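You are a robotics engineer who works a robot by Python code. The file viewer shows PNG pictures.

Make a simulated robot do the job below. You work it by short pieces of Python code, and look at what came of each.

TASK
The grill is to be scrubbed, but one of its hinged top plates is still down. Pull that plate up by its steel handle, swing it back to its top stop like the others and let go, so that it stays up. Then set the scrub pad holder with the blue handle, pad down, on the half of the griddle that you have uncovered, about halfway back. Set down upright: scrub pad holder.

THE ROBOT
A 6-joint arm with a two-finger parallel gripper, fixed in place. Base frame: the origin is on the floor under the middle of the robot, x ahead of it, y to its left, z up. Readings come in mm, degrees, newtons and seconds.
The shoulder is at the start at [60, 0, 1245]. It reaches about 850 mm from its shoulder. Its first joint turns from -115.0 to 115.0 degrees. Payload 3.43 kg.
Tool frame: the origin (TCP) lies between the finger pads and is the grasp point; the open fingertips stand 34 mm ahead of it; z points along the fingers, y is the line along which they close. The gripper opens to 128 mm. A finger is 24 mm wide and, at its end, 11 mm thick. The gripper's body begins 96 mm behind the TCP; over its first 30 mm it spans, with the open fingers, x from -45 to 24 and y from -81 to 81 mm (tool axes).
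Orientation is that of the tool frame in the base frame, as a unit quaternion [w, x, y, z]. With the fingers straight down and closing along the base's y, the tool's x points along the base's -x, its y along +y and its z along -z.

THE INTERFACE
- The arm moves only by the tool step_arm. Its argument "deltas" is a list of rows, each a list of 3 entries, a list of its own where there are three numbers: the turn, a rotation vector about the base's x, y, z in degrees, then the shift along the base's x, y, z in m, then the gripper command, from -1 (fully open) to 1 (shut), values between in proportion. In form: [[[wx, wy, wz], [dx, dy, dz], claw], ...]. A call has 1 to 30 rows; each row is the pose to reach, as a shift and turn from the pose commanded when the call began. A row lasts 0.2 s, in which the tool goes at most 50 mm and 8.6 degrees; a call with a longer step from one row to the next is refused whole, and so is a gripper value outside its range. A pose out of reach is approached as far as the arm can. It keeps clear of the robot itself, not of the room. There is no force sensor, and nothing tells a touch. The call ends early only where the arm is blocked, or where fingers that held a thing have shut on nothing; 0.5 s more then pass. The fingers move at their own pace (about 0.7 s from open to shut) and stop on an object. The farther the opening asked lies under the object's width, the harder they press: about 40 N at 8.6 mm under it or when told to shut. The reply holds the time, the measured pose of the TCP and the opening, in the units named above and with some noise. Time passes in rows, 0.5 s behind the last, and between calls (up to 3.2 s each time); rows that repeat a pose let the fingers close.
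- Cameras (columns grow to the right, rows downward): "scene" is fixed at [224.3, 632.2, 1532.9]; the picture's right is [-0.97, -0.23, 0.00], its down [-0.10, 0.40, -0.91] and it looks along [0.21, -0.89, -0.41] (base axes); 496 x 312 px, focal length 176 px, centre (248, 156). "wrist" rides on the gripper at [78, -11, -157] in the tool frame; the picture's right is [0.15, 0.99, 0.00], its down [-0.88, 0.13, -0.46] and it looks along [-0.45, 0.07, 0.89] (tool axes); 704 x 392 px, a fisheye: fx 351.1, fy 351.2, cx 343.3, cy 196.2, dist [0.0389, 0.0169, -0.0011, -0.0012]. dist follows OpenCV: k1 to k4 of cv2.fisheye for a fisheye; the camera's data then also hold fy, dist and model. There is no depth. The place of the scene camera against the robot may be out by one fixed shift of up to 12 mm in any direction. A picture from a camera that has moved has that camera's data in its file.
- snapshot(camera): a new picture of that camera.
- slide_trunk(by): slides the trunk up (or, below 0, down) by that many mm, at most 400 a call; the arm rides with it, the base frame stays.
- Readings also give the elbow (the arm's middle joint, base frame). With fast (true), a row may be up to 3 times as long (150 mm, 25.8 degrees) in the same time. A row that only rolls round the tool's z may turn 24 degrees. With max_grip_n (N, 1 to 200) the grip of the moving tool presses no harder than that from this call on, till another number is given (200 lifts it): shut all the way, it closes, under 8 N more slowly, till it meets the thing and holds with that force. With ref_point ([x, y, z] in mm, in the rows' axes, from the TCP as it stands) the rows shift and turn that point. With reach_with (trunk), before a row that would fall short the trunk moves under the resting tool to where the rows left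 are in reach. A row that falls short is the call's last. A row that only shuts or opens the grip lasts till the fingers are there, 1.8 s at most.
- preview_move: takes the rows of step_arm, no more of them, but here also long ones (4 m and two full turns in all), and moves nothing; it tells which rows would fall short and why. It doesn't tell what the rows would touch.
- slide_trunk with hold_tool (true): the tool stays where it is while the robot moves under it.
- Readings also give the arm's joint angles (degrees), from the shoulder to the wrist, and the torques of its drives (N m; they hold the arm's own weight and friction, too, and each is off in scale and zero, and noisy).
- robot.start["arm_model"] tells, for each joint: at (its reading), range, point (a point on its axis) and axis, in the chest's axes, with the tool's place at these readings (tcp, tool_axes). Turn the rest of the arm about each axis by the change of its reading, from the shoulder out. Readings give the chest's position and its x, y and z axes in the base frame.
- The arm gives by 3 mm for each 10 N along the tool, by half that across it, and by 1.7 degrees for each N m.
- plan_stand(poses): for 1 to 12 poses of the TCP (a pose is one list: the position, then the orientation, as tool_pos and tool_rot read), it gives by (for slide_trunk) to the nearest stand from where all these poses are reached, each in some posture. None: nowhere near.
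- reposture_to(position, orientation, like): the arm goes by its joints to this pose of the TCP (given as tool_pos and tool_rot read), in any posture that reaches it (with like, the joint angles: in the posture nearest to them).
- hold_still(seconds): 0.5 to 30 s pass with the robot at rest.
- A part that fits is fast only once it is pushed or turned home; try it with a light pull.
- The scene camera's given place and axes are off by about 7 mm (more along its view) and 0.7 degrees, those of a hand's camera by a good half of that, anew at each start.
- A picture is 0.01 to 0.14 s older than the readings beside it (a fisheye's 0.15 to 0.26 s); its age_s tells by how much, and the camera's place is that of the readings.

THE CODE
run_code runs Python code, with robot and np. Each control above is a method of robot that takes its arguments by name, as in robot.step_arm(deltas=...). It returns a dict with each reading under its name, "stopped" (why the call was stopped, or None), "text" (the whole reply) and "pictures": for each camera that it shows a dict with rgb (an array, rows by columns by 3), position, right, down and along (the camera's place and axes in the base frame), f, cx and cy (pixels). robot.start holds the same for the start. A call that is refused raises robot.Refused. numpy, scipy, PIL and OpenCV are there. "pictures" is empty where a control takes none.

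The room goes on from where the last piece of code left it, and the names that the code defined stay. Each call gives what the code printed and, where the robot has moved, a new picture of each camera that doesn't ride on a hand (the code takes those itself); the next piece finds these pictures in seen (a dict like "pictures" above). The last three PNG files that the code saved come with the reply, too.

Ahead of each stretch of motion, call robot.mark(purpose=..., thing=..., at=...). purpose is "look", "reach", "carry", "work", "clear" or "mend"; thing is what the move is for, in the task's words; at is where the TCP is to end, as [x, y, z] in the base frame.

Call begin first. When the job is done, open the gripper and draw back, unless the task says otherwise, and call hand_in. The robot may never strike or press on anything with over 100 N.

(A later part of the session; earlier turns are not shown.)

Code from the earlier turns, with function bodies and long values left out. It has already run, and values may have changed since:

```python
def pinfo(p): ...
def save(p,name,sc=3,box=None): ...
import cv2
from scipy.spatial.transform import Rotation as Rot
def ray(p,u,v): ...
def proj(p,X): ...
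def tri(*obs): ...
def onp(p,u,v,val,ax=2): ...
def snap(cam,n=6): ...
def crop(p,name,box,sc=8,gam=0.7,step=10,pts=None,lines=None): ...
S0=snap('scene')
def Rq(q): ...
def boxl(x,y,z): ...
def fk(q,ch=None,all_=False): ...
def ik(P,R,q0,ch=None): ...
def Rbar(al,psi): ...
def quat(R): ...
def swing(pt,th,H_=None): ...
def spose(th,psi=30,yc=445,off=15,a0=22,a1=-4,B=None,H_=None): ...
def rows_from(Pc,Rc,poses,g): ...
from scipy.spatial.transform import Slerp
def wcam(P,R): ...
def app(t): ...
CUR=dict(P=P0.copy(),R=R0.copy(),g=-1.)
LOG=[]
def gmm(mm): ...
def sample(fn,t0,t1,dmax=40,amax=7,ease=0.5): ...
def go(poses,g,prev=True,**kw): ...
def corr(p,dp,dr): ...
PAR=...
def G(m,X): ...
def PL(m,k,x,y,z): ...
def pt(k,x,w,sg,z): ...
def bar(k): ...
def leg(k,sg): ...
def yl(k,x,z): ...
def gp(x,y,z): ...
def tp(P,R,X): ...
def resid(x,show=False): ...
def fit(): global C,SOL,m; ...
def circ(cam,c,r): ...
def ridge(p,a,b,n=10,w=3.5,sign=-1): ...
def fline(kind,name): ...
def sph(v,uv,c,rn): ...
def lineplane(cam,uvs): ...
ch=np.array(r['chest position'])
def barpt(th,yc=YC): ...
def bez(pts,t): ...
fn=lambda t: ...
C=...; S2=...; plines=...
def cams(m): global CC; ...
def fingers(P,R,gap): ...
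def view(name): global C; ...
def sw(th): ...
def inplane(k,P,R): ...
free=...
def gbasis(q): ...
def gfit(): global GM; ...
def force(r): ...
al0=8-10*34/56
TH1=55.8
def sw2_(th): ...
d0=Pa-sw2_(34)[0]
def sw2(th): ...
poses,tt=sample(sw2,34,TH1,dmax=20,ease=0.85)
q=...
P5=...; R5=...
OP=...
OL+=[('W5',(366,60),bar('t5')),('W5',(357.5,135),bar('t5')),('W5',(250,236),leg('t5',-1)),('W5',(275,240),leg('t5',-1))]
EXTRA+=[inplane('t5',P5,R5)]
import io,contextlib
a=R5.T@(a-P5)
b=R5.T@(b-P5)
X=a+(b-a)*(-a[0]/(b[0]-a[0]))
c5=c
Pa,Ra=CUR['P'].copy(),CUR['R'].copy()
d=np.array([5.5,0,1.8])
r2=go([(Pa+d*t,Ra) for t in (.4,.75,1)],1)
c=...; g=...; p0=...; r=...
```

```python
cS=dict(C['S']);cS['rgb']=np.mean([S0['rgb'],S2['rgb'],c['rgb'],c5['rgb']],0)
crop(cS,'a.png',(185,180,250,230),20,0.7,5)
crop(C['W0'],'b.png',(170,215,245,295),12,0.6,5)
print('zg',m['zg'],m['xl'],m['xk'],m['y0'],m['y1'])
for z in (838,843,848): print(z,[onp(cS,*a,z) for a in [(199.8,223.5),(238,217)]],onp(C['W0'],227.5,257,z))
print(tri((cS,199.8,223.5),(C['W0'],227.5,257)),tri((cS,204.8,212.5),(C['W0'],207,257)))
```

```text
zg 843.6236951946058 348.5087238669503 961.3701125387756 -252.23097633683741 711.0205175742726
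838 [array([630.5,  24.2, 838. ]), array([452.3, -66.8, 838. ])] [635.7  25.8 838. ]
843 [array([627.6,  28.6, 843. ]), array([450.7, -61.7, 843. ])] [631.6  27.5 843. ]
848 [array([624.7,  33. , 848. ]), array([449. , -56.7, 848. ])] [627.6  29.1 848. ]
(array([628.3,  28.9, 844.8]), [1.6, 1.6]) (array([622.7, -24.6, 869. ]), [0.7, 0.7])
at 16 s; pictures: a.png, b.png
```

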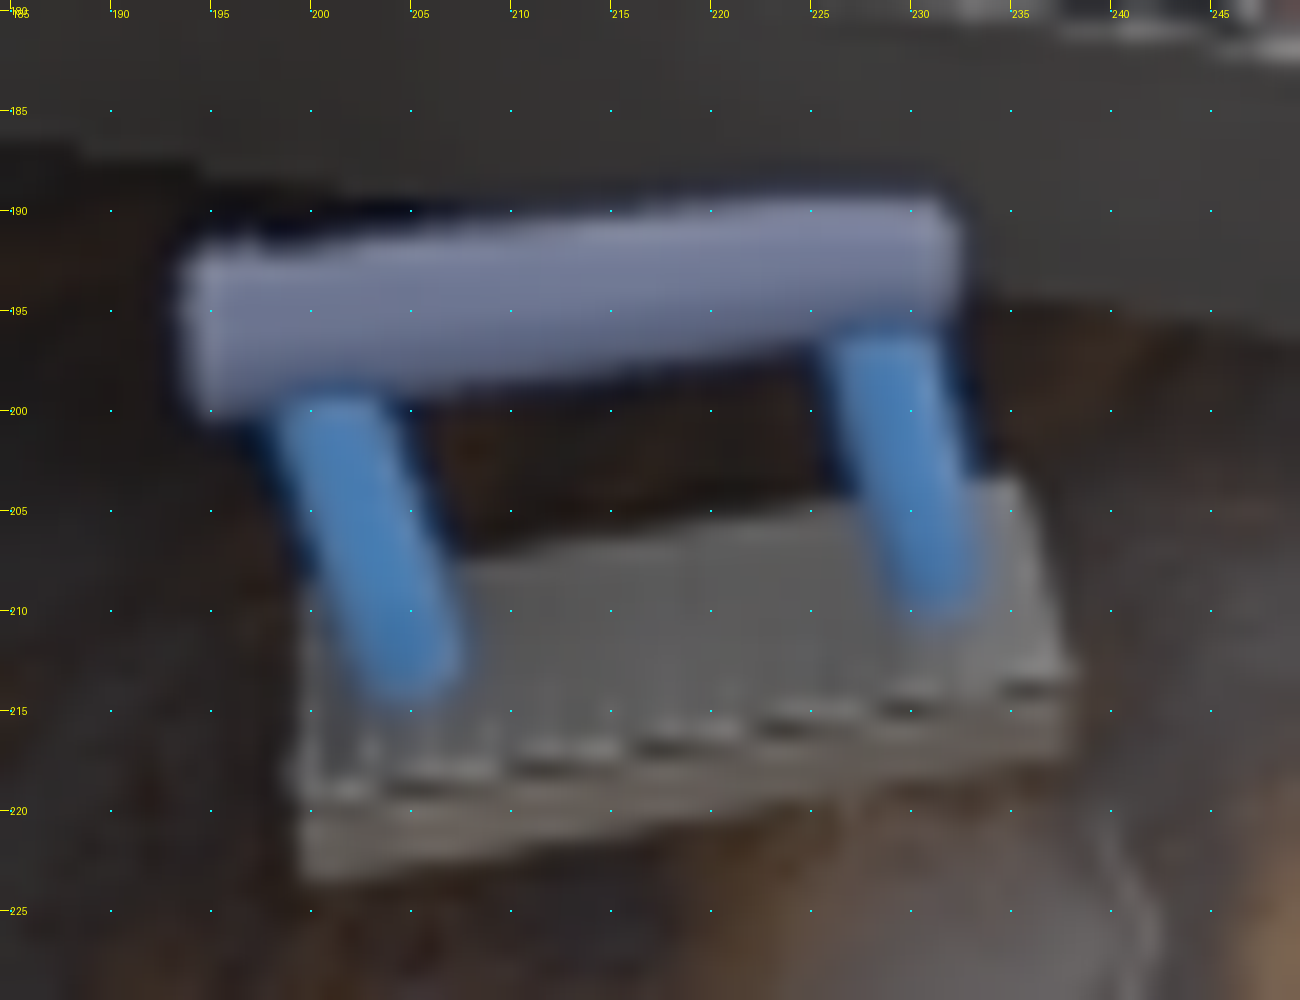

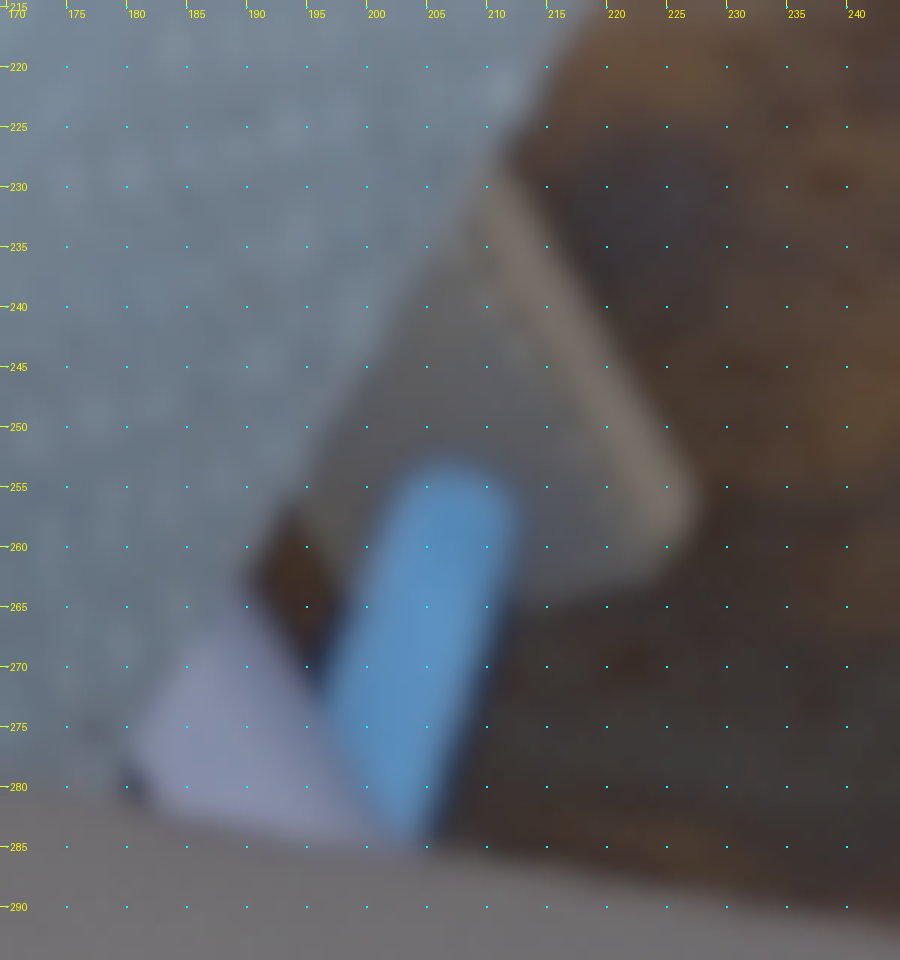

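```python
PAR.update(hx=(560,50),hy=(-60,50),hyaw=(27,10),hL=(100,20),hW=(48,20),hT=(22,10),hH=(125,30),hl=(92,20),hr=(19,5),hp=(70,20),hz=(843,20))
def HP(m,x,y,z):
    a=np.radians(m['hyaw']);return np.array([m['hx']+x*np.cos(a)-y*np.sin(a),m['hy']+x*np.sin(a)+y*np.cos(a),m['hz']+z])
hc=lambda sx,sy,top:(lambda m:HP(m,sx*m['hL'],sy*m['hW'],top*m['hT']))
hax=lambda m:(HP(m,-50,0,m['hH']),HP(m,50,0,m['hH']))
hpost=lambda sx:(lambda m:(HP(m,sx*m['hp'],0,m['hT']),HP(m,sx*m['hp'],0,m['hH'])))
OP+=[('S',(199.2,218.7),hc(1,1,1)),('S',(237.7,212.7),hc(-1,1,1)),('S',(235.5,203.2),hc(-1,-1,1)),('S',(199.7,223.6),hc(1,1,0)),('S',(238,217),hc(-1,1,0)),('W0',(228,256.5),hc(1,1,0)),('W0',(224.5,262.5),hc(1,1,1)),
('S',(193.8,196),lambda m:HP(m,m['hl'],0,m['hH'])),('S',(232.4,192.6),lambda m:HP(m,-m['hl'],0,m['hH']))]
OL+=[('S',(201.7,202),hpost(1)),('S',(204,210),hpost(1)),('S',(229,199),hpost(-1)),('S',(230.8,207),hpost(-1)),('W0',(206.2,260),hpost(1)),('W0',(203,270),hpost(1)),('S',(210,207.3),lambda m:(hc(1,-1,1)(m),hc(-1,-1,1)(m))),('W0',(196,260),lambda m:(hc(1,-1,1)(m),hc(-1,-1,1)(m)))]
def cyl(v,uv,line,rn,sg):
    def f(m):
        o,d=ray(CC[v],*uv);a,b=line(m);n=np.cross(d,b-a);return (abs((a-o)@n)/np.linalg.norm(n)-m[rn])/sg
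    return f
EXTRA+=[cyl('S',uv,hax,'hr',2) for uv in [(205,190.8),(228,189.2),(208,199),(223,197)]]+[cyl('W0',(193,267.5),hax,'hr',2),lambda m:(m['hz']-m['zg'])/5]
with contextlib.redirect_stdout(io.StringIO()): fit()
print({k:round(float(m[k]),1) for k in m if k[0]=='h' or k in('zg','xl','xk','y0','y1','yc')})
def hlines(m):
    return [[hc(*a,t)(m) for a in [(1,1),(1,-1),(-1,-1),(-1,1),(1,1)]] for t in (0,1)]+[list(hpost(1)(m)),list(hpost(-1)(m)),[HP(m,-m['hl'],0,m['hH']),HP(m,m['hl'],0,m['hH'])]]
c_=dict(C['S']);c_['rgb']=cS['rgb'];crop(c_,'a.png',(185,180,250,230),12,0.7,5,lines=hlines(m))
def Rh(yaw,pitch,up=1):
    a,p=np.radians([yaw,pitch]);f=np.array([np.cos(a),np.sin(a),0]);Z=np.array([0,0,1.])
    z=np.cos(p)*f-np.sin(p)*Z;x=up*(np.sin(p)*f+np.cos(p)*Z);return np.stack([x,np.cross(z,x),z],1)
Ph=HP(m,0,0,m['hH']);Pt=np.array([655,466,Ph[2]])
for up in (-1,1):
  for pitch in (30,35,40,45,50):
    q,e=ik(Ph,Rh(m['hyaw'],pitch,up),[20,50,0,110,-40,-40,30 if up<0 else 160],ch);o=[q,round(e,1)]
    for yaw in (27,38):
        R=Rh(yaw,pitch,up);q,e=ik(Pt,R,[-38,80,0,60,0,-10,0 if up<0 else 170],ch);o+=[q,round(e,1),round(np.linalg.norm(Pt-251*R[:,2]-ch-[60,0,0]))]
    print(up,pitch,*o)
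```

```text
{'yc': 462.5, 'zg': 842.6, 'xl': 349.0, 'y0': -253.0, 'y1': 711.7, 'xk': 962.5, 'hx': 561.4, 'hy': -51.9, 'hyaw': 26.6, 'hL': 99.3, 'hW': 39.1, 'hT': 29.8, 'hH': 139.4, 'hl': 93.6, 'hr': 19.6, 'hp': 70.6, 'hz': 840.9}
-1 30 [ 26.1  62.6   0.  112.4 -55.2 -57.    4.8] 0.0 [-42.4  85.3   0.   48.   47.7 -18.2 -38.4] 0.0 577 [-38.1  83.9   0.   51.3   0.2 -15.2  -0.2] 0.0 571
-1 35 [ 24.5  59.4   0.  112.9 -55.8 -50.5   7.7] 0.0 [-42.1  84.9   0.   44.8  73.5 -12.9 -64.3] 0.0 581 [-38.1  83.4   0.   48.1   0.4  -6.5  -0.4] 0.0 576
-1 40 [ 22.9  56.6   0.  112.9 -57.4 -43.7  11.6] 0.0 [ -41.8   85.8    0.    39.1  118.   -12.8 -109. ] 0.0 589 [-38.1  84.    0.   42.8  -0.8   3.2   0.9] 0.0 584
-1 45 [ 21.1  54.3   0.  112.1 -60.5 -37.   16.8] 0.0 [-41.4  89.1   0.   28.7 -30.   20.6  38.6] 0.0 599 [-38.1  86.7   0.   33.8  -0.2  14.5   0.2] 0.0 594
-1 50 [ 19.3  52.4   0.  110.8 -65.9 -30.4  24.3] 0.0 [-41.   95.4   0.   13.3 -16.5  32.7  24.7] 5.8 611 [-38.1  95.4   0.   13.3  -0.1  31.1   0.1] 2.5 607
1 30 [ 24.5  63.9   0.  117.8 -45.7 -62.7 172. ] 37.0 [-42.4  85.3   0.   48.   47.7 -18.1 141.6] 0.0 577 [-38.9  84.2   0.   50.4   8.5 -14.5 172. ] 7.6 571
1 35 [ 22.5  60.8   0.  119.2 -43.  -56.9 172. ] 41.7 [-42.1  84.9   0.   44.8  73.6 -12.9 115.6] 0.0 581 [-38.4  83.5   0.   47.7   8.2  -6.1 172. ] 3.1 576
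1 40 [ 20.3  57.9   0.  120.2 -40.1 -50.7 172. ] 46.6 [-41.8  85.8   0.   39.1 118.1 -12.8  70.9] 0.0 589 [-37.9  83.9   0.   43.    7.9   3.  172. ] 1.8 584
1 45 [ 17.8  55.3   0.  120.5 -37.  -43.9 172. ] 51.2 [-36.8  80.7   0.   48.4  14.5   3.4 172. ] 47.4 599 [-37.3  85.7   0.   35.9   7.5  13.1 172. ] 7.2 594
1 50 [ 15.   52.9   0.  120.  -33.6 -36.5 172. ] 55.4 [-36.   81.5   0.   43.7  13.7  11.9 172. ] 53.8 611 [-36.8  89.2   0.   25.9   7.   24.3 172. ] 13.6 607
at 16 s; pictures: a.png
```

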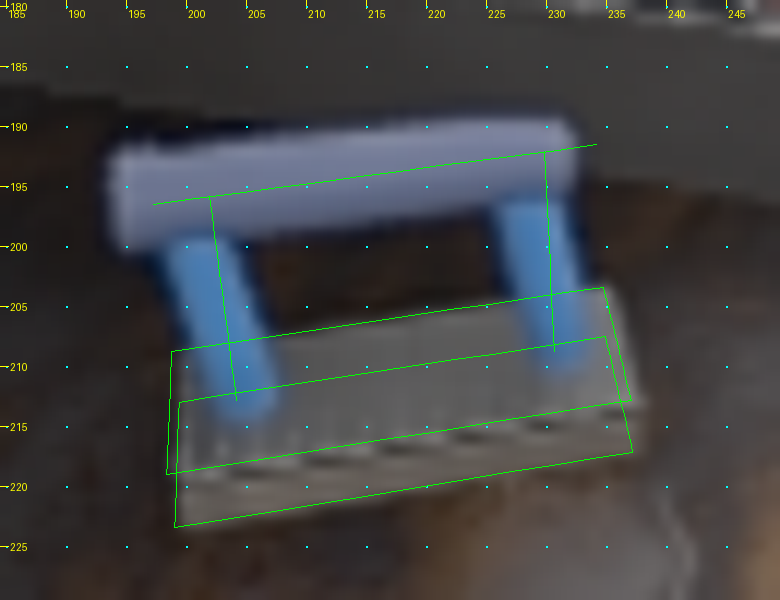

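```python
PAR['ho']=(15,30)
def HP(m,x,y,z):
    a=np.radians(m['hyaw']);x=x+(m['ho'] if z>60 else 0)
    return np.array([m['hx']+x*np.cos(a)-y*np.sin(a),m['hy']+x*np.sin(a)+y*np.cos(a),m['hz']+z])
with contextlib.redirect_stdout(io.StringIO()): fit()
hshow=lambda:print({k:round(float(m[k]),1) for k in m if k[0]=='h' or k in('zg','xl','xk','y0','y1','yc')})
hshow()
c_=dict(C['S']);c_['rgb']=cS['rgb'];crop(c_,'a.png',(185,180,250,230),12,0.7,5,lines=hlines(m))
crop(C['W0'],'b.png',(170,215,245,295),10,0.6,5,lines=hlines(m))
print(HP(m,0,0,m['hH']))
```

```text
{'yc': 462.5, 'zg': 843.8, 'xl': 348.4, 'y0': -252.2, 'y1': 710.9, 'xk': 961.1, 'hx': 556.4, 'hy': -51.0, 'hyaw': 25.7, 'hL': 99.1, 'hW': 39.6, 'hT': 29.4, 'hH': 138.8, 'hl': 96.4, 'hr': 19.6, 'hp': 69.5, 'hz': 844.0, 'ho': 16.6}
[571.4 -43.8 982.8]
at 16 s; pictures: a.png, b.png
```

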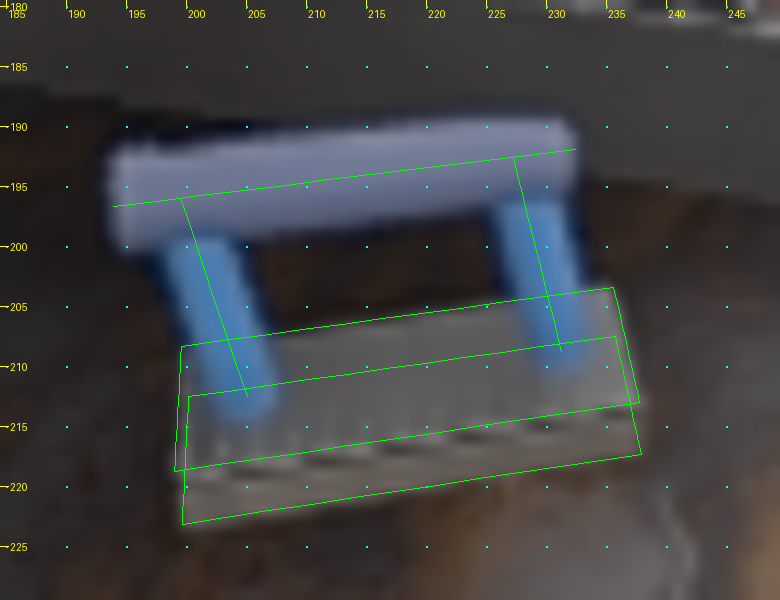

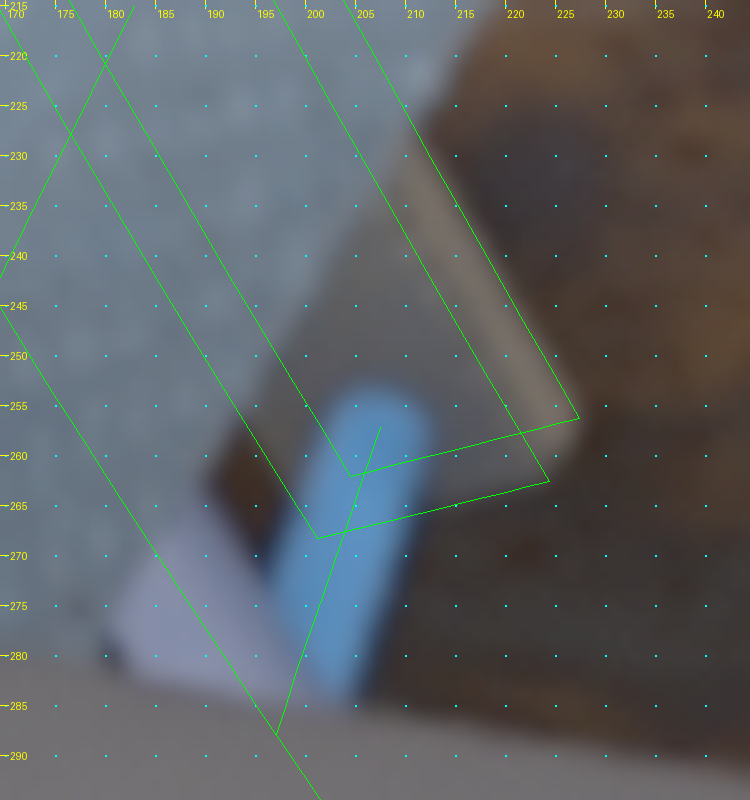

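```python
c6=c
Pa,Ra=CUR['P'].copy(),CUR['R'].copy();Pb=Pa+np.array([-4,3,-3])
robot.mark(purpose='clear',thing='steel handle of the top plate',at=[float(v) for v in Pb-60*Ra[:,2]])
r2=go([(Pb,Ra)],gmm(46))
if r2:
    r=r2;force(r);w,c,P7,R7=view('W7')
    print('flow',(cv2.calcOpticalFlowPyrLK(g(c6),g(c),p0,None,winSize=(13,13))[0]-p0).reshape(-1,2))
    crop(w,'b.png',(100,0,520,320),3,0.7,20,lines=plines('th'))
```

```text
t: 17.2
tool_pos: [796.5, 415.2, 1372.3]
tool_rot: [0.377, 0.328, 0.599, 0.626]
finger_gap: 45.6
joint angles: [-29.1, 70.3, 0.0, 28.4, -5.0, -12.6, 92.6]
joint torques: [0.12, -21.63, -0.09, -8.62, 0.1, -1.25, -0.02]
elbow: [311.9, 142.4, 1364.8]
joints allow a turn about the tool's z of: [80.0, -260.0]
trunk travel left (down, up): [-980.0, 10.0]
chest position: [-0.4, 0.1, 1299.4]
chest axes: [[1.0, 0.0, -0.0001], [0.0, 1.0, -0.0003], [0.0001, 0.0003, 1.0]]
err [-1.7 -1.7  0.3] [-0.1 -0.   0.2] rows 1
force by robot [22.6 12.5  1. ] My 0.03 res [ 0.   0.4  0.  -0.  -0.   0. ]
flow [[ 0.1 -0.1]
 [-0.   0. ]
 [-0.1  0. ]]
at 17 s; pictures: scene, b.png
```

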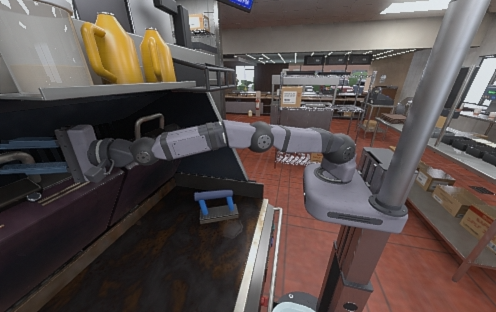

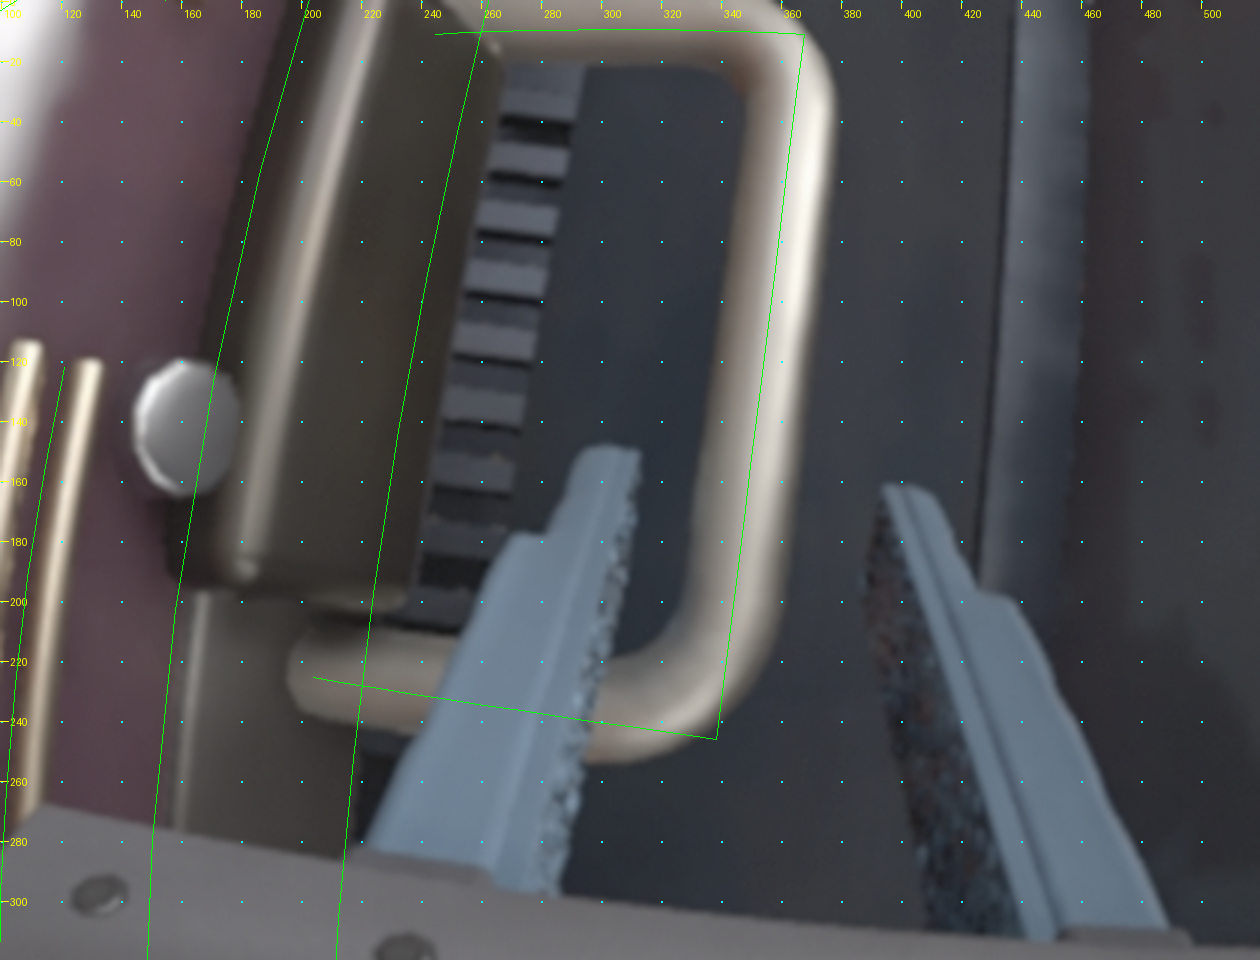

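```python
from matplotlib.path import Path as _P
```

```text
Traceback (most recent call last):
  File "code30", line 1, in <module>
    from matplotlib.path import Path as _P
ModuleNotFoundError: No module named 'matplotlib'
at 17 s; pictures: none, as the robot has not moved
```

```python
Hh=np.array([m['Hx'],m['Hz']])
plate=np.float32([swing(p,m['th'],Hh) for p in [(540,850),(540,880),(535,950),(568,968),(917,968),(917,850)]])
hand=np.float32([swing(p,m['th'],Hh) for p in [(476,973),(482,995),(568,966),(568,942)]])
shelf=np.float32([(695,1483),(946,1483),(946,1448),(1100,1448),(1100,1800),(695,1800)])
def gpts(P,R,gap):
    L=[(x,y,z) for x in(-12,12) for y in(-gap/2-16,gap/2+16) for z in(34,0,-50)]+[(x,y,z) for x in(-45,24) for y in(-81,0,81) for z in(-96,-150)]+[(x,y,z) for x in(60,100) for y in(-35,15) for z in(-140,-190)]+[(x,y,-251) for x in(-40,40) for y in(-40,40)]
    return np.array(L,float)@R.T+P
def clear(P,R,gap):
    X=gpts(P,R,gap);return [round(min(-cv2.pointPolygonTest(poly,(float(x[0]),float(x[2])),True) for x in X)) for poly in (plate,hand,shelf)]+[round(X[:,2].min())]
PITCH=33
Rk=Rh(m['hyaw'],PITCH,-1);Pk=HP(m,-13,0,m['hH']);Pkpre=Pk-70*Rk[:,2]+np.array([0,0,25])
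Pa,Ra=CUR['P'].copy(),CUR['R'].copy();Pb=Pa-60*Ra[:,2]
sl=Slerp([0,1],Rot.from_matrix([Ra,Rk]))
fn=lambda t:(bez([Pb,Pb-200*Ra[:,2],Pkpre+[10,30,130],Pkpre],t),sl(3*t*t-2*t**3).as_matrix())
poses_k,tt=sample(fn,0,1,dmax=44,amax=7.6,ease=0.5)
gs_k=46+(88-46)*np.clip(tt/0.7,0,1)
q=np.array(r['joint angles'])
for (P,R),g_ in zip(poses_k+[(Pk,Rk)],list(gs_k)+[88]):
    q,e=ik(P,R,q,ch);print(P,q,round(e,1),clear(P,R,g_),P-251*R[:,2])
print(robot.preview_move(deltas=rows_from(Pa,Ra,[(Pb,Ra)]+poses_k+[(Pk,Rk)],0))['text'])
```

```text
[ 729.6  376.1 1366.1] [-28.9  46.6   0.   74.8  -2.2 -35.2  89.4] 0.0 [39, 45, 52, 1274] [ 513.   250.3 1349.5]
[ 709.9  361.  1362.3] [-28.3  42.2   0.   83.4  -3.4 -39.   89.2] 0.0 [47, 65, 67, 1271] [ 493.9  234.  1347.5]
[ 688.9  341.5 1356.2] [-27.1  37.8   0.   92.1  -5.8 -42.6  88.8] 0.0 [54, 84, 82, 1267] [ 474.   212.3 1345. ]
[ 667.5  317.7 1347.5] [-25.1  33.4   0.  100.6  -9.4 -45.7  87.9] 0.0 [57, 104, 89, 1261] [ 454.4  185.3 1342. ]
[ 646.6  290.2 1336.2] [-22.2  29.5   0.  108.5 -14.3 -48.3  86.4] 0.0 [61, 125, 102, 1253] [ 435.8  154.1 1338.7]
[ 626.9  259.7 1322.3] [-18.4  26.    0.  115.5 -20.3 -50.3  84.1] 0.0 [71, 146, 121, 1243] [ 418.8  120.  1335.1]
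[ 608.5  226.9 1306. ] [-13.7  23.2   0.  121.5 -27.1 -51.8  81.1] 0.0 [85, 168, 144, 1232] [ 403.4   84.3 1331.2]
[ 591.9  193.2 1288. ] [ -8.4  21.2   0.  126.1 -34.4 -52.8  77.2] 0.0 [100, 190, 170, 1222] [ 390.    49.2 1326.9]
[ 577.5  160.  1269. ] [ -2.8  20.1   0.  129.5 -41.5 -53.4  72.5] 0.0 [116, 212, 198, 1212] [ 378.4   16.5 1322. ]
[ 564.7  127.5 1249.1] [  2.7  19.9   0.  131.9 -48.  -53.6  67.2] 0.0 [131, 227, 226, 1195] [ 368.3  -13.7 1316.1]
[ 553.5   95.8 1228.3] [  8.   20.4   0.  133.3 -53.7 -53.6  61. ] 0.0 [147, 242, 256, 1175] [ 359.3  -41.3 1308.9]
[ 543.6   65.1 1206.6] [ 13.   21.7   0.  134.1 -58.3 -53.3  54. ] 0.0 [162, 257, 280, 1156] [ 351.2  -66.3 1300. ]
[ 534.9   35.5 1183.8] [ 17.5  23.7   0.  134.4 -61.6 -52.9  46.3] 0.0 [178, 271, 304, 1137] [ 343.8  -88.8 1288.8]
[ 527.2    7.4 1159.8] [ 21.6  26.5   0.  134.1 -63.7 -52.4  38. ] 0.0 [193, 286, 323, 1117] [ 337.  -109.  1275.1]
[ 520.6  -18.3 1135. ] [ 25.2  29.9   0.  133.4 -64.6 -52.1  29.4] 0.0 [209, 301, 337, 1097] [ 330.9 -126.6 1258.6]
[ 515.3  -40.  1110.5] [ 28.1  33.9   0.  132.4 -64.5 -52.   21.4] 0.0 [224, 317, 352, 1077] [ 325.8 -141.1 1240.2]
[ 511.4  -56.9 1086.8] [ 30.4  38.    0.  130.9 -63.9 -52.3  14.7] 0.0 [239, 332, 369, 1056] [ 321.8 -152.5 1220.7]
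[ 508.5  -68.5 1064.8] [ 32.   42.2   0.  129.3 -63.1 -53.    9.7] 0.0 [252, 347, 386, 1036] [ 318.9 -160.8 1200.9]
[ 506.8  -74.9 1045.9] [ 33.   46.1   0.  127.7 -62.5 -53.9   6.6] 0.0 [264, 361, 401, 1017] [ 317.1 -166.1 1182.6]
[559.7 -49.4 982.8] [ 24.6  60.    0.  114.2 -53.4 -53.4   5.6] 0.0 [256, 353, 426, 954] [ 370.  -140.7 1119.5]
every row is in reach
at 17 s; pictures: scene
```

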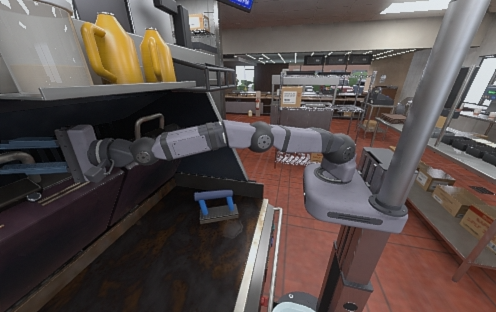

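```python
robot.mark(purpose='clear',thing='steel handle of the top plate',at=[float(v) for v in Pb])
r=go([(Pa+(Pb-Pa)*t,Ra) for t in (.12,.4,.75,1)],gmm(46))
assert r and not r['stopped']
robot.mark(purpose='reach',thing='scrub pad holder',at=[float(v) for v in Pk])
r=go(poses_k,gmm(gs_k))
w,c,P8,R8=view('W8')
crop(w,'a.png',(100,0,600,330),3,0.7,10,lines=hlines(m))
crop(c,'b.png',(0,90,300,312),5,0.7,20,lines=plines('th')+plines(2))
```

```text
t: 18.4
tool_pos: [746.9, 387.1, 1367.3]
tool_rot: [0.378, 0.328, 0.598, 0.625]
finger_gap: 45.6
joint angles: [-29.0, 50.9, 0.0, 66.5, -2.3, -31.3, 89.7]
joint torques: [0.36, -19.83, -0.05, -7.58, 0.01, -1.37, 0.06]
elbow: [280.9, 120.8, 1461.8]
joints allow a turn about the tool's z of: [80.0, -260.0]
trunk travel left (down, up): [-980.0, 10.0]
chest position: [-0.5, -0.2, 1299.4]
chest axes: [[1.0, 0.0, 0.0], [0.0, 1.0, 0.0], [0.0, 0.0, 1.0]]
err [ 0.5  0.2 -0.7] [-0.1 -0.1  0. ] rows 4
t: 22.6
tool_pos: [507.1, -73.9, 1045.4]
tool_rot: [0.467, -0.196, 0.855, 0.108]
finger_gap: 86.5
joint angles: [33.1, 46.7, 0.0, 127.4, -62.6, -54.4, 6.5]
joint torques: [-0.12, -14.07, -0.1, -2.21, 0.18, -1.0, 0.07]
elbow: [258.3, -129.0, 1475.1]
joints allow a turn about the tool's z of: [160.0, -180.0]
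trunk travel left (down, up): [-980.0, 10.0]
chest position: [-0.5, -0.4, 1299.4]
chest axes: [[1.0, 0.0, 0.0], [0.0, 1.0, 0.0002], [0.0, -0.0002, 1.0]]
err [ 0.3  1.  -0.5] [ 0.2 -0.2  0.2] rows 19
at 23 s; pictures: scene, a.png, b.png
```

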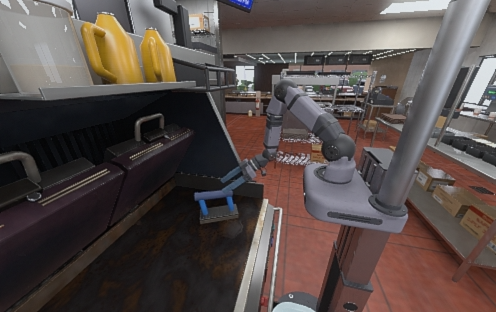

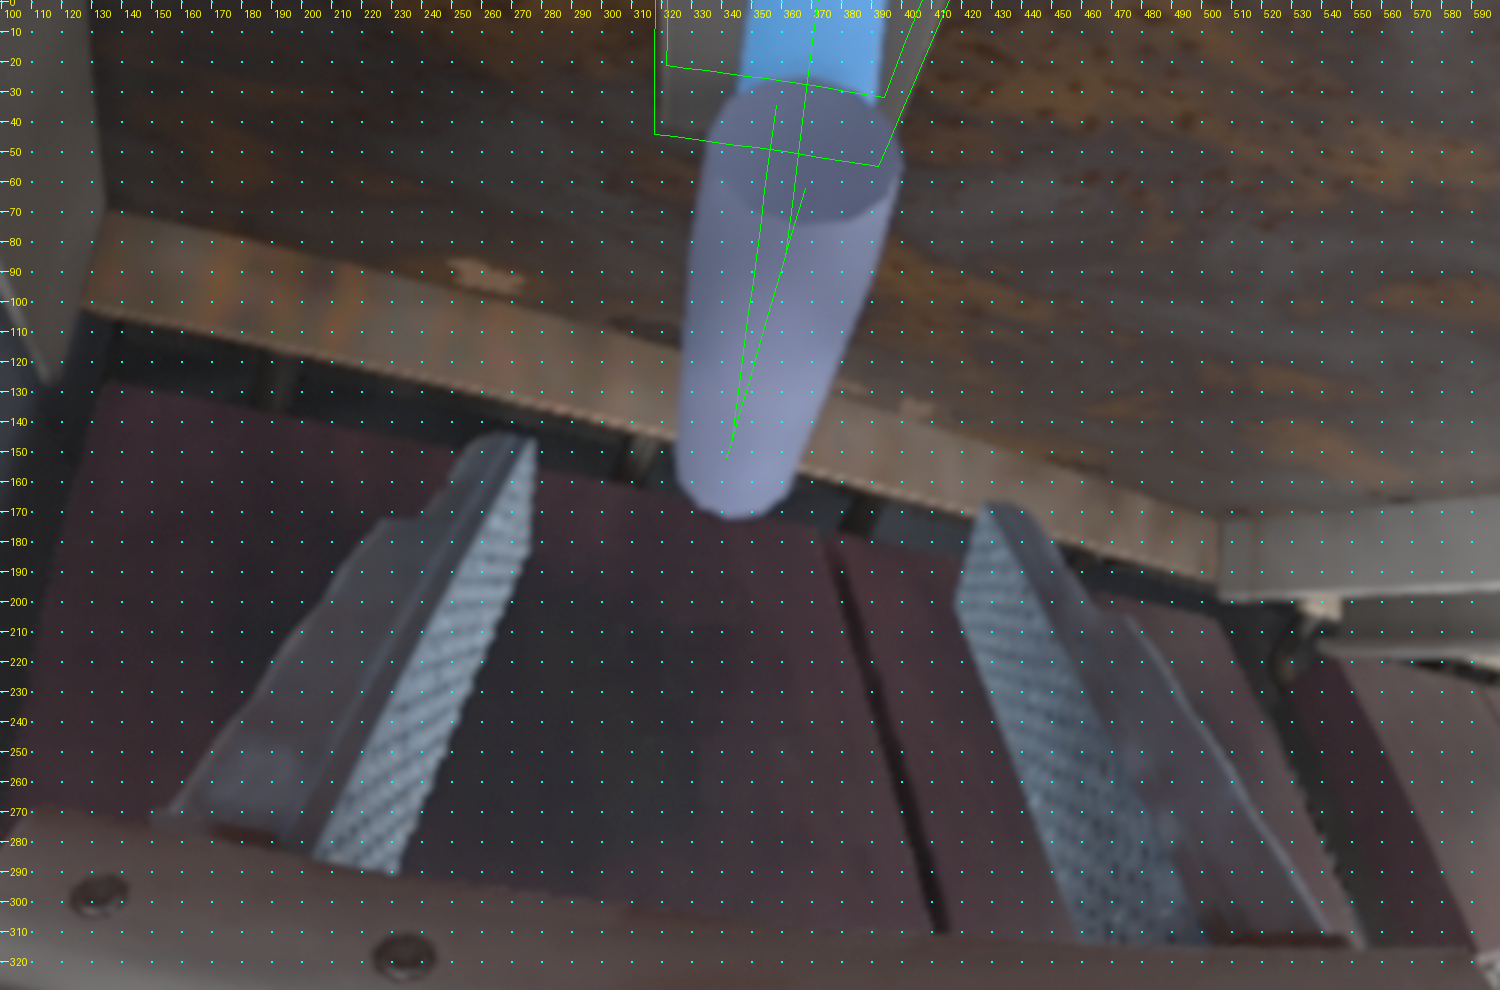

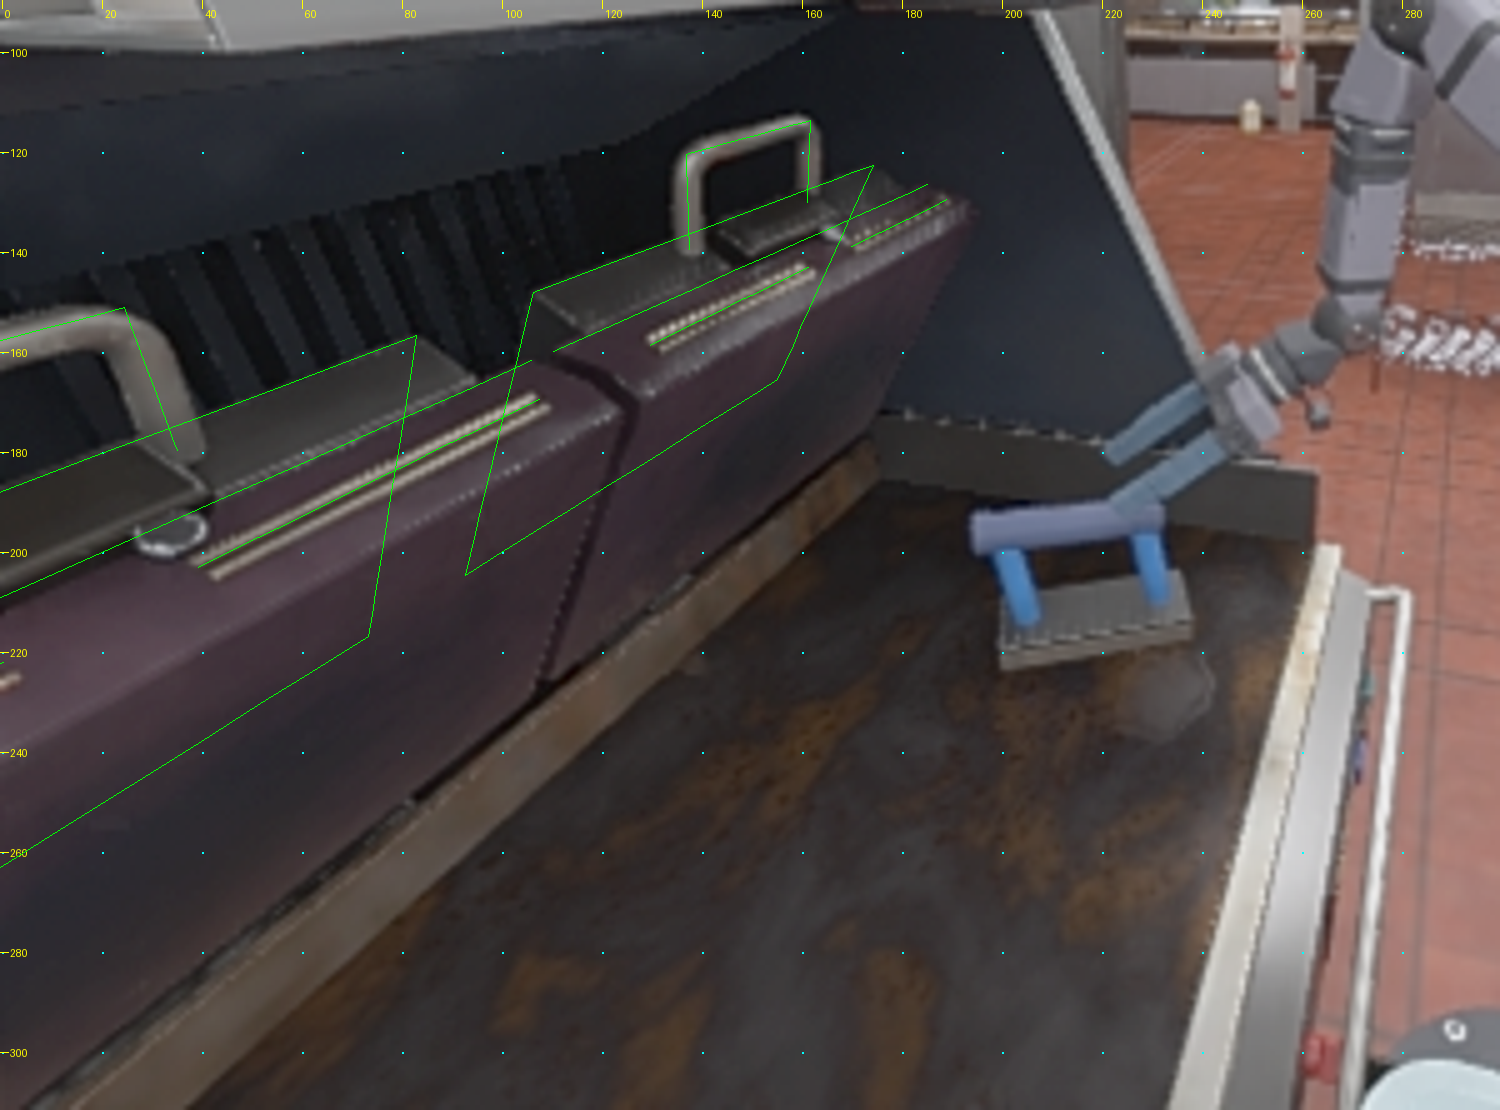

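```python
PAR['htilt']=(0,5)
def HP(m,x,y,z):
    a=np.radians(m['hyaw'])
    if z>60: z=z+x*np.radians(m['htilt']);x=x+m['ho']
    return np.array([m['hx']+x*np.cos(a)-y*np.sin(a),m['hy']+x*np.sin(a)+y*np.cos(a),m['hz']+z])
OP+=[('W8',(369,49.5),lambda m:HP(m,-m['hl'],0,m['hH'])),('W8',(320.5,45),hc(1,-1,1)),('W8',(135,68),gp('xk','y0','zg')),('W8',(506,172),gp('xk','y1','zg'))]
EXTRA+=[cyl('W8',uv,hax,'hr',.7) for uv in [(331,70),(327.3,110),(325,145),(394.5,78),(384.5,105),(367.5,150)]]
with contextlib.redirect_stdout(io.StringIO()): fit()
hshow();print(Pk,HP(m,-13,0,m['hH']))
ring=lambda sx:[HP(m,sx*m['hl'],m['hr']*np.cos(t),m['hH']+m['hr']*np.sin(t)) for t in np.linspace(0,2*np.pi,17)]
crop(C['W8'],'a.png',(250,0,470,220),4,0.7,10,lines=hlines(m)+[ring(1),ring(-1)])
c_=dict(C['S']);c_['rgb']=c['rgb'];crop(c_,'b.png',(185,150,280,230),12,0.7,5,lines=hlines(m)+[ring(1),ring(-1)]+fingers(P8,R8,86.5))
```

```text
{'yc': 462.5, 'zg': 840.3, 'xl': 349.8, 'y0': -254.2, 'y1': 713.1, 'xk': 963.7, 'hx': 556.7, 'hy': -50.4, 'hyaw': 26.5, 'hL': 99.4, 'hW': 38.7, 'hT': 31.4, 'hH': 139.8, 'hl': 96.1, 'hr': 18.2, 'hp': 69.4, 'hz': 843.4, 'ho': 16.0, 'htilt': 3.9}
[559.7 -49.4 982.8] [559.4 -49.1 982.3]
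at 23 s; pictures: a.png, b.png
```

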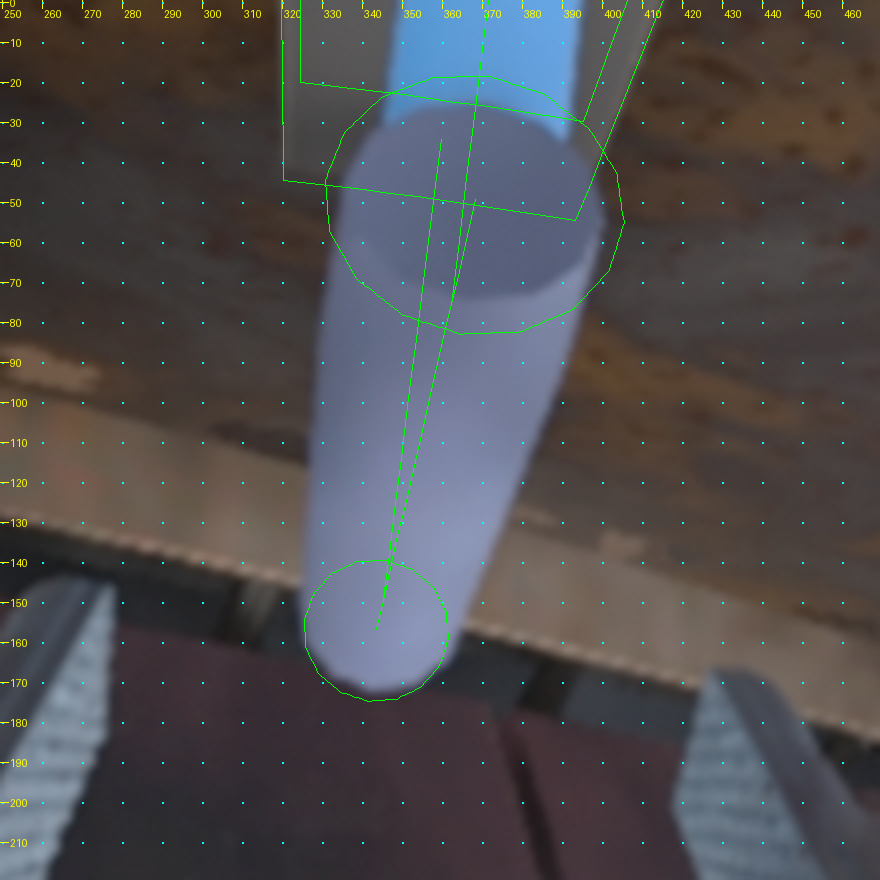

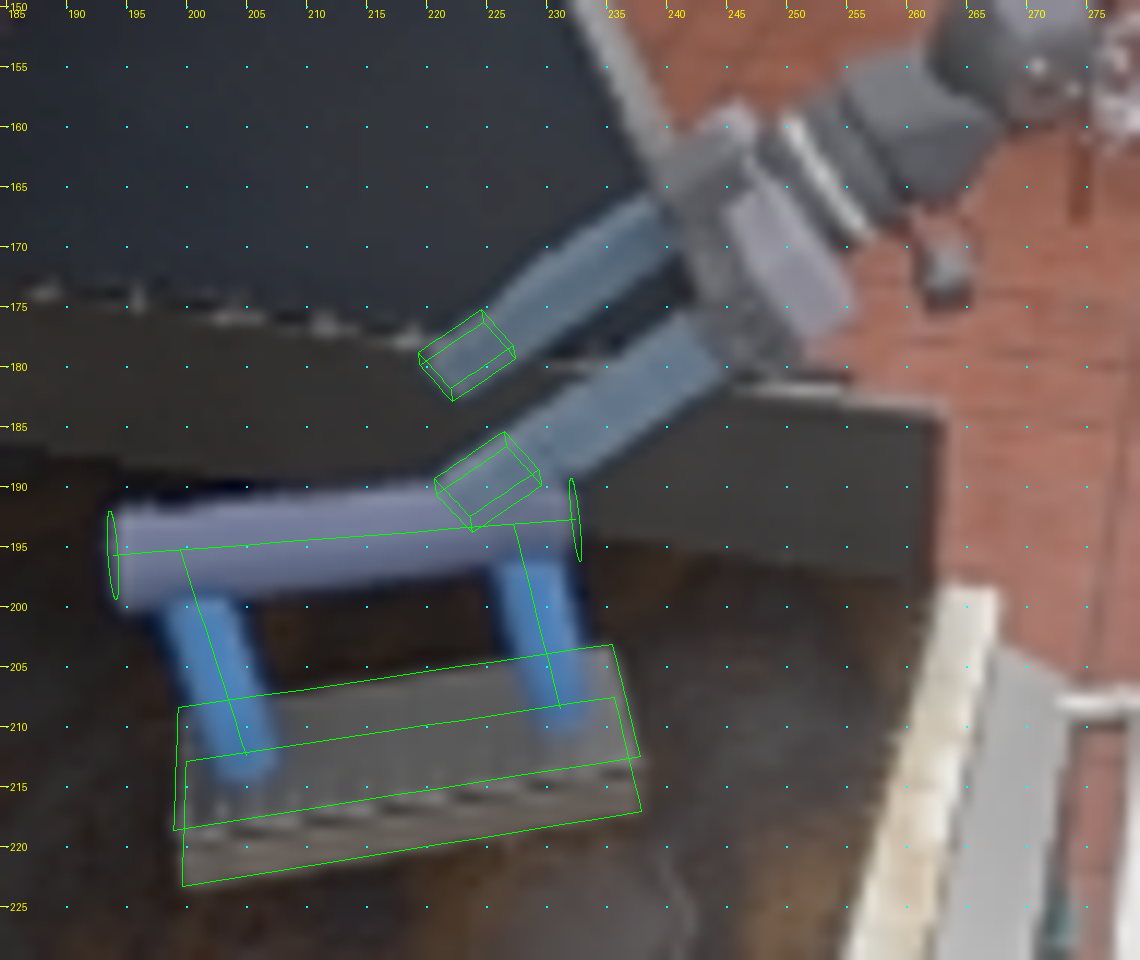

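```python
free+=[(l['joint angles'],l['joint torques']) for l in LOG[-3:]];gfit()
Rk=Rh(m['hyaw'],PITCH,-1);Pk=HP(m,-13,0,m['hH']-1)
Pa,Ra=CUR['P'].copy(),CUR['R'].copy();sl=Slerp([0,1],Rot.from_matrix([Ra,Rk]))
robot.mark(purpose='reach',thing='scrub pad holder',at=[float(v) for v in Pk])
r=go([(Pa+(Pk-Pa)*t,sl(t).as_matrix()) for t in (.2,.5,.78,.94,1,1)],[gmm(84),gmm(78),gmm(72),gmm(66),gmm(62),1])
force(r);w,c,P9,R9=view('W9');w9=w
crop(w,'a.png',(0,0,704,392),2,0.7,50)
crop(c,'b.png',(170,150,280,235),10,0.7,10,lines=hlines(m))
```

```text
[2.7 1.7 0.6] [[-0.4 -0.1  0.2 -0.   0.  -0. ]
 [-0.6 -0.6  0.3 -0.  -0.1 -0. ]
 [ 0.1  0.4  0.1 -0.  -0.1 -0. ]
 [-0.1  0.1  0.2  0.1 -0.2 -0.1]
 [-0.1 -0.5  0.5 -0.1 -0.2  0. ]
 [-0.4 -0.  -0.1  0.  -0.1 -0.1]
 [ 0.1  0.4  0.1 -0.1 -0.2 -0.1]]
t: 24.9
tool_pos: [560.1, -50.3, 981.2]
tool_rot: [0.466, -0.202, 0.854, 0.111]
finger_gap: 37.5
joint angles: [24.9, 60.5, 0.0, 113.3, -54.9, -53.5, 6.1]
joint torques: [0.58, -15.84, 0.09, -2.72, 0.45, -0.64, 0.15]
elbow: [310.6, -119.9, 1415.8]
joints allow a turn about the tool's z of: [160.0, -170.0]
trunk travel left (down, up): [-980.0, 10.0]
chest position: [-0.5, -0.2, 1299.4]
chest axes: [[1.0, 0.0, 0.0], [0.0, 1.0, 0.0], [0.0, 0.0, 1.0]]
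err [ 0.7 -1.2 -0.1] [ 0.2 -0.2  0.2] rows 6
force by robot [ 1.8 -1.2 -1.2] My 0.43 res [-0.   0.6  0.2  0.  -0.   0. ]
at 25 s; pictures: scene, a.png, b.png
```

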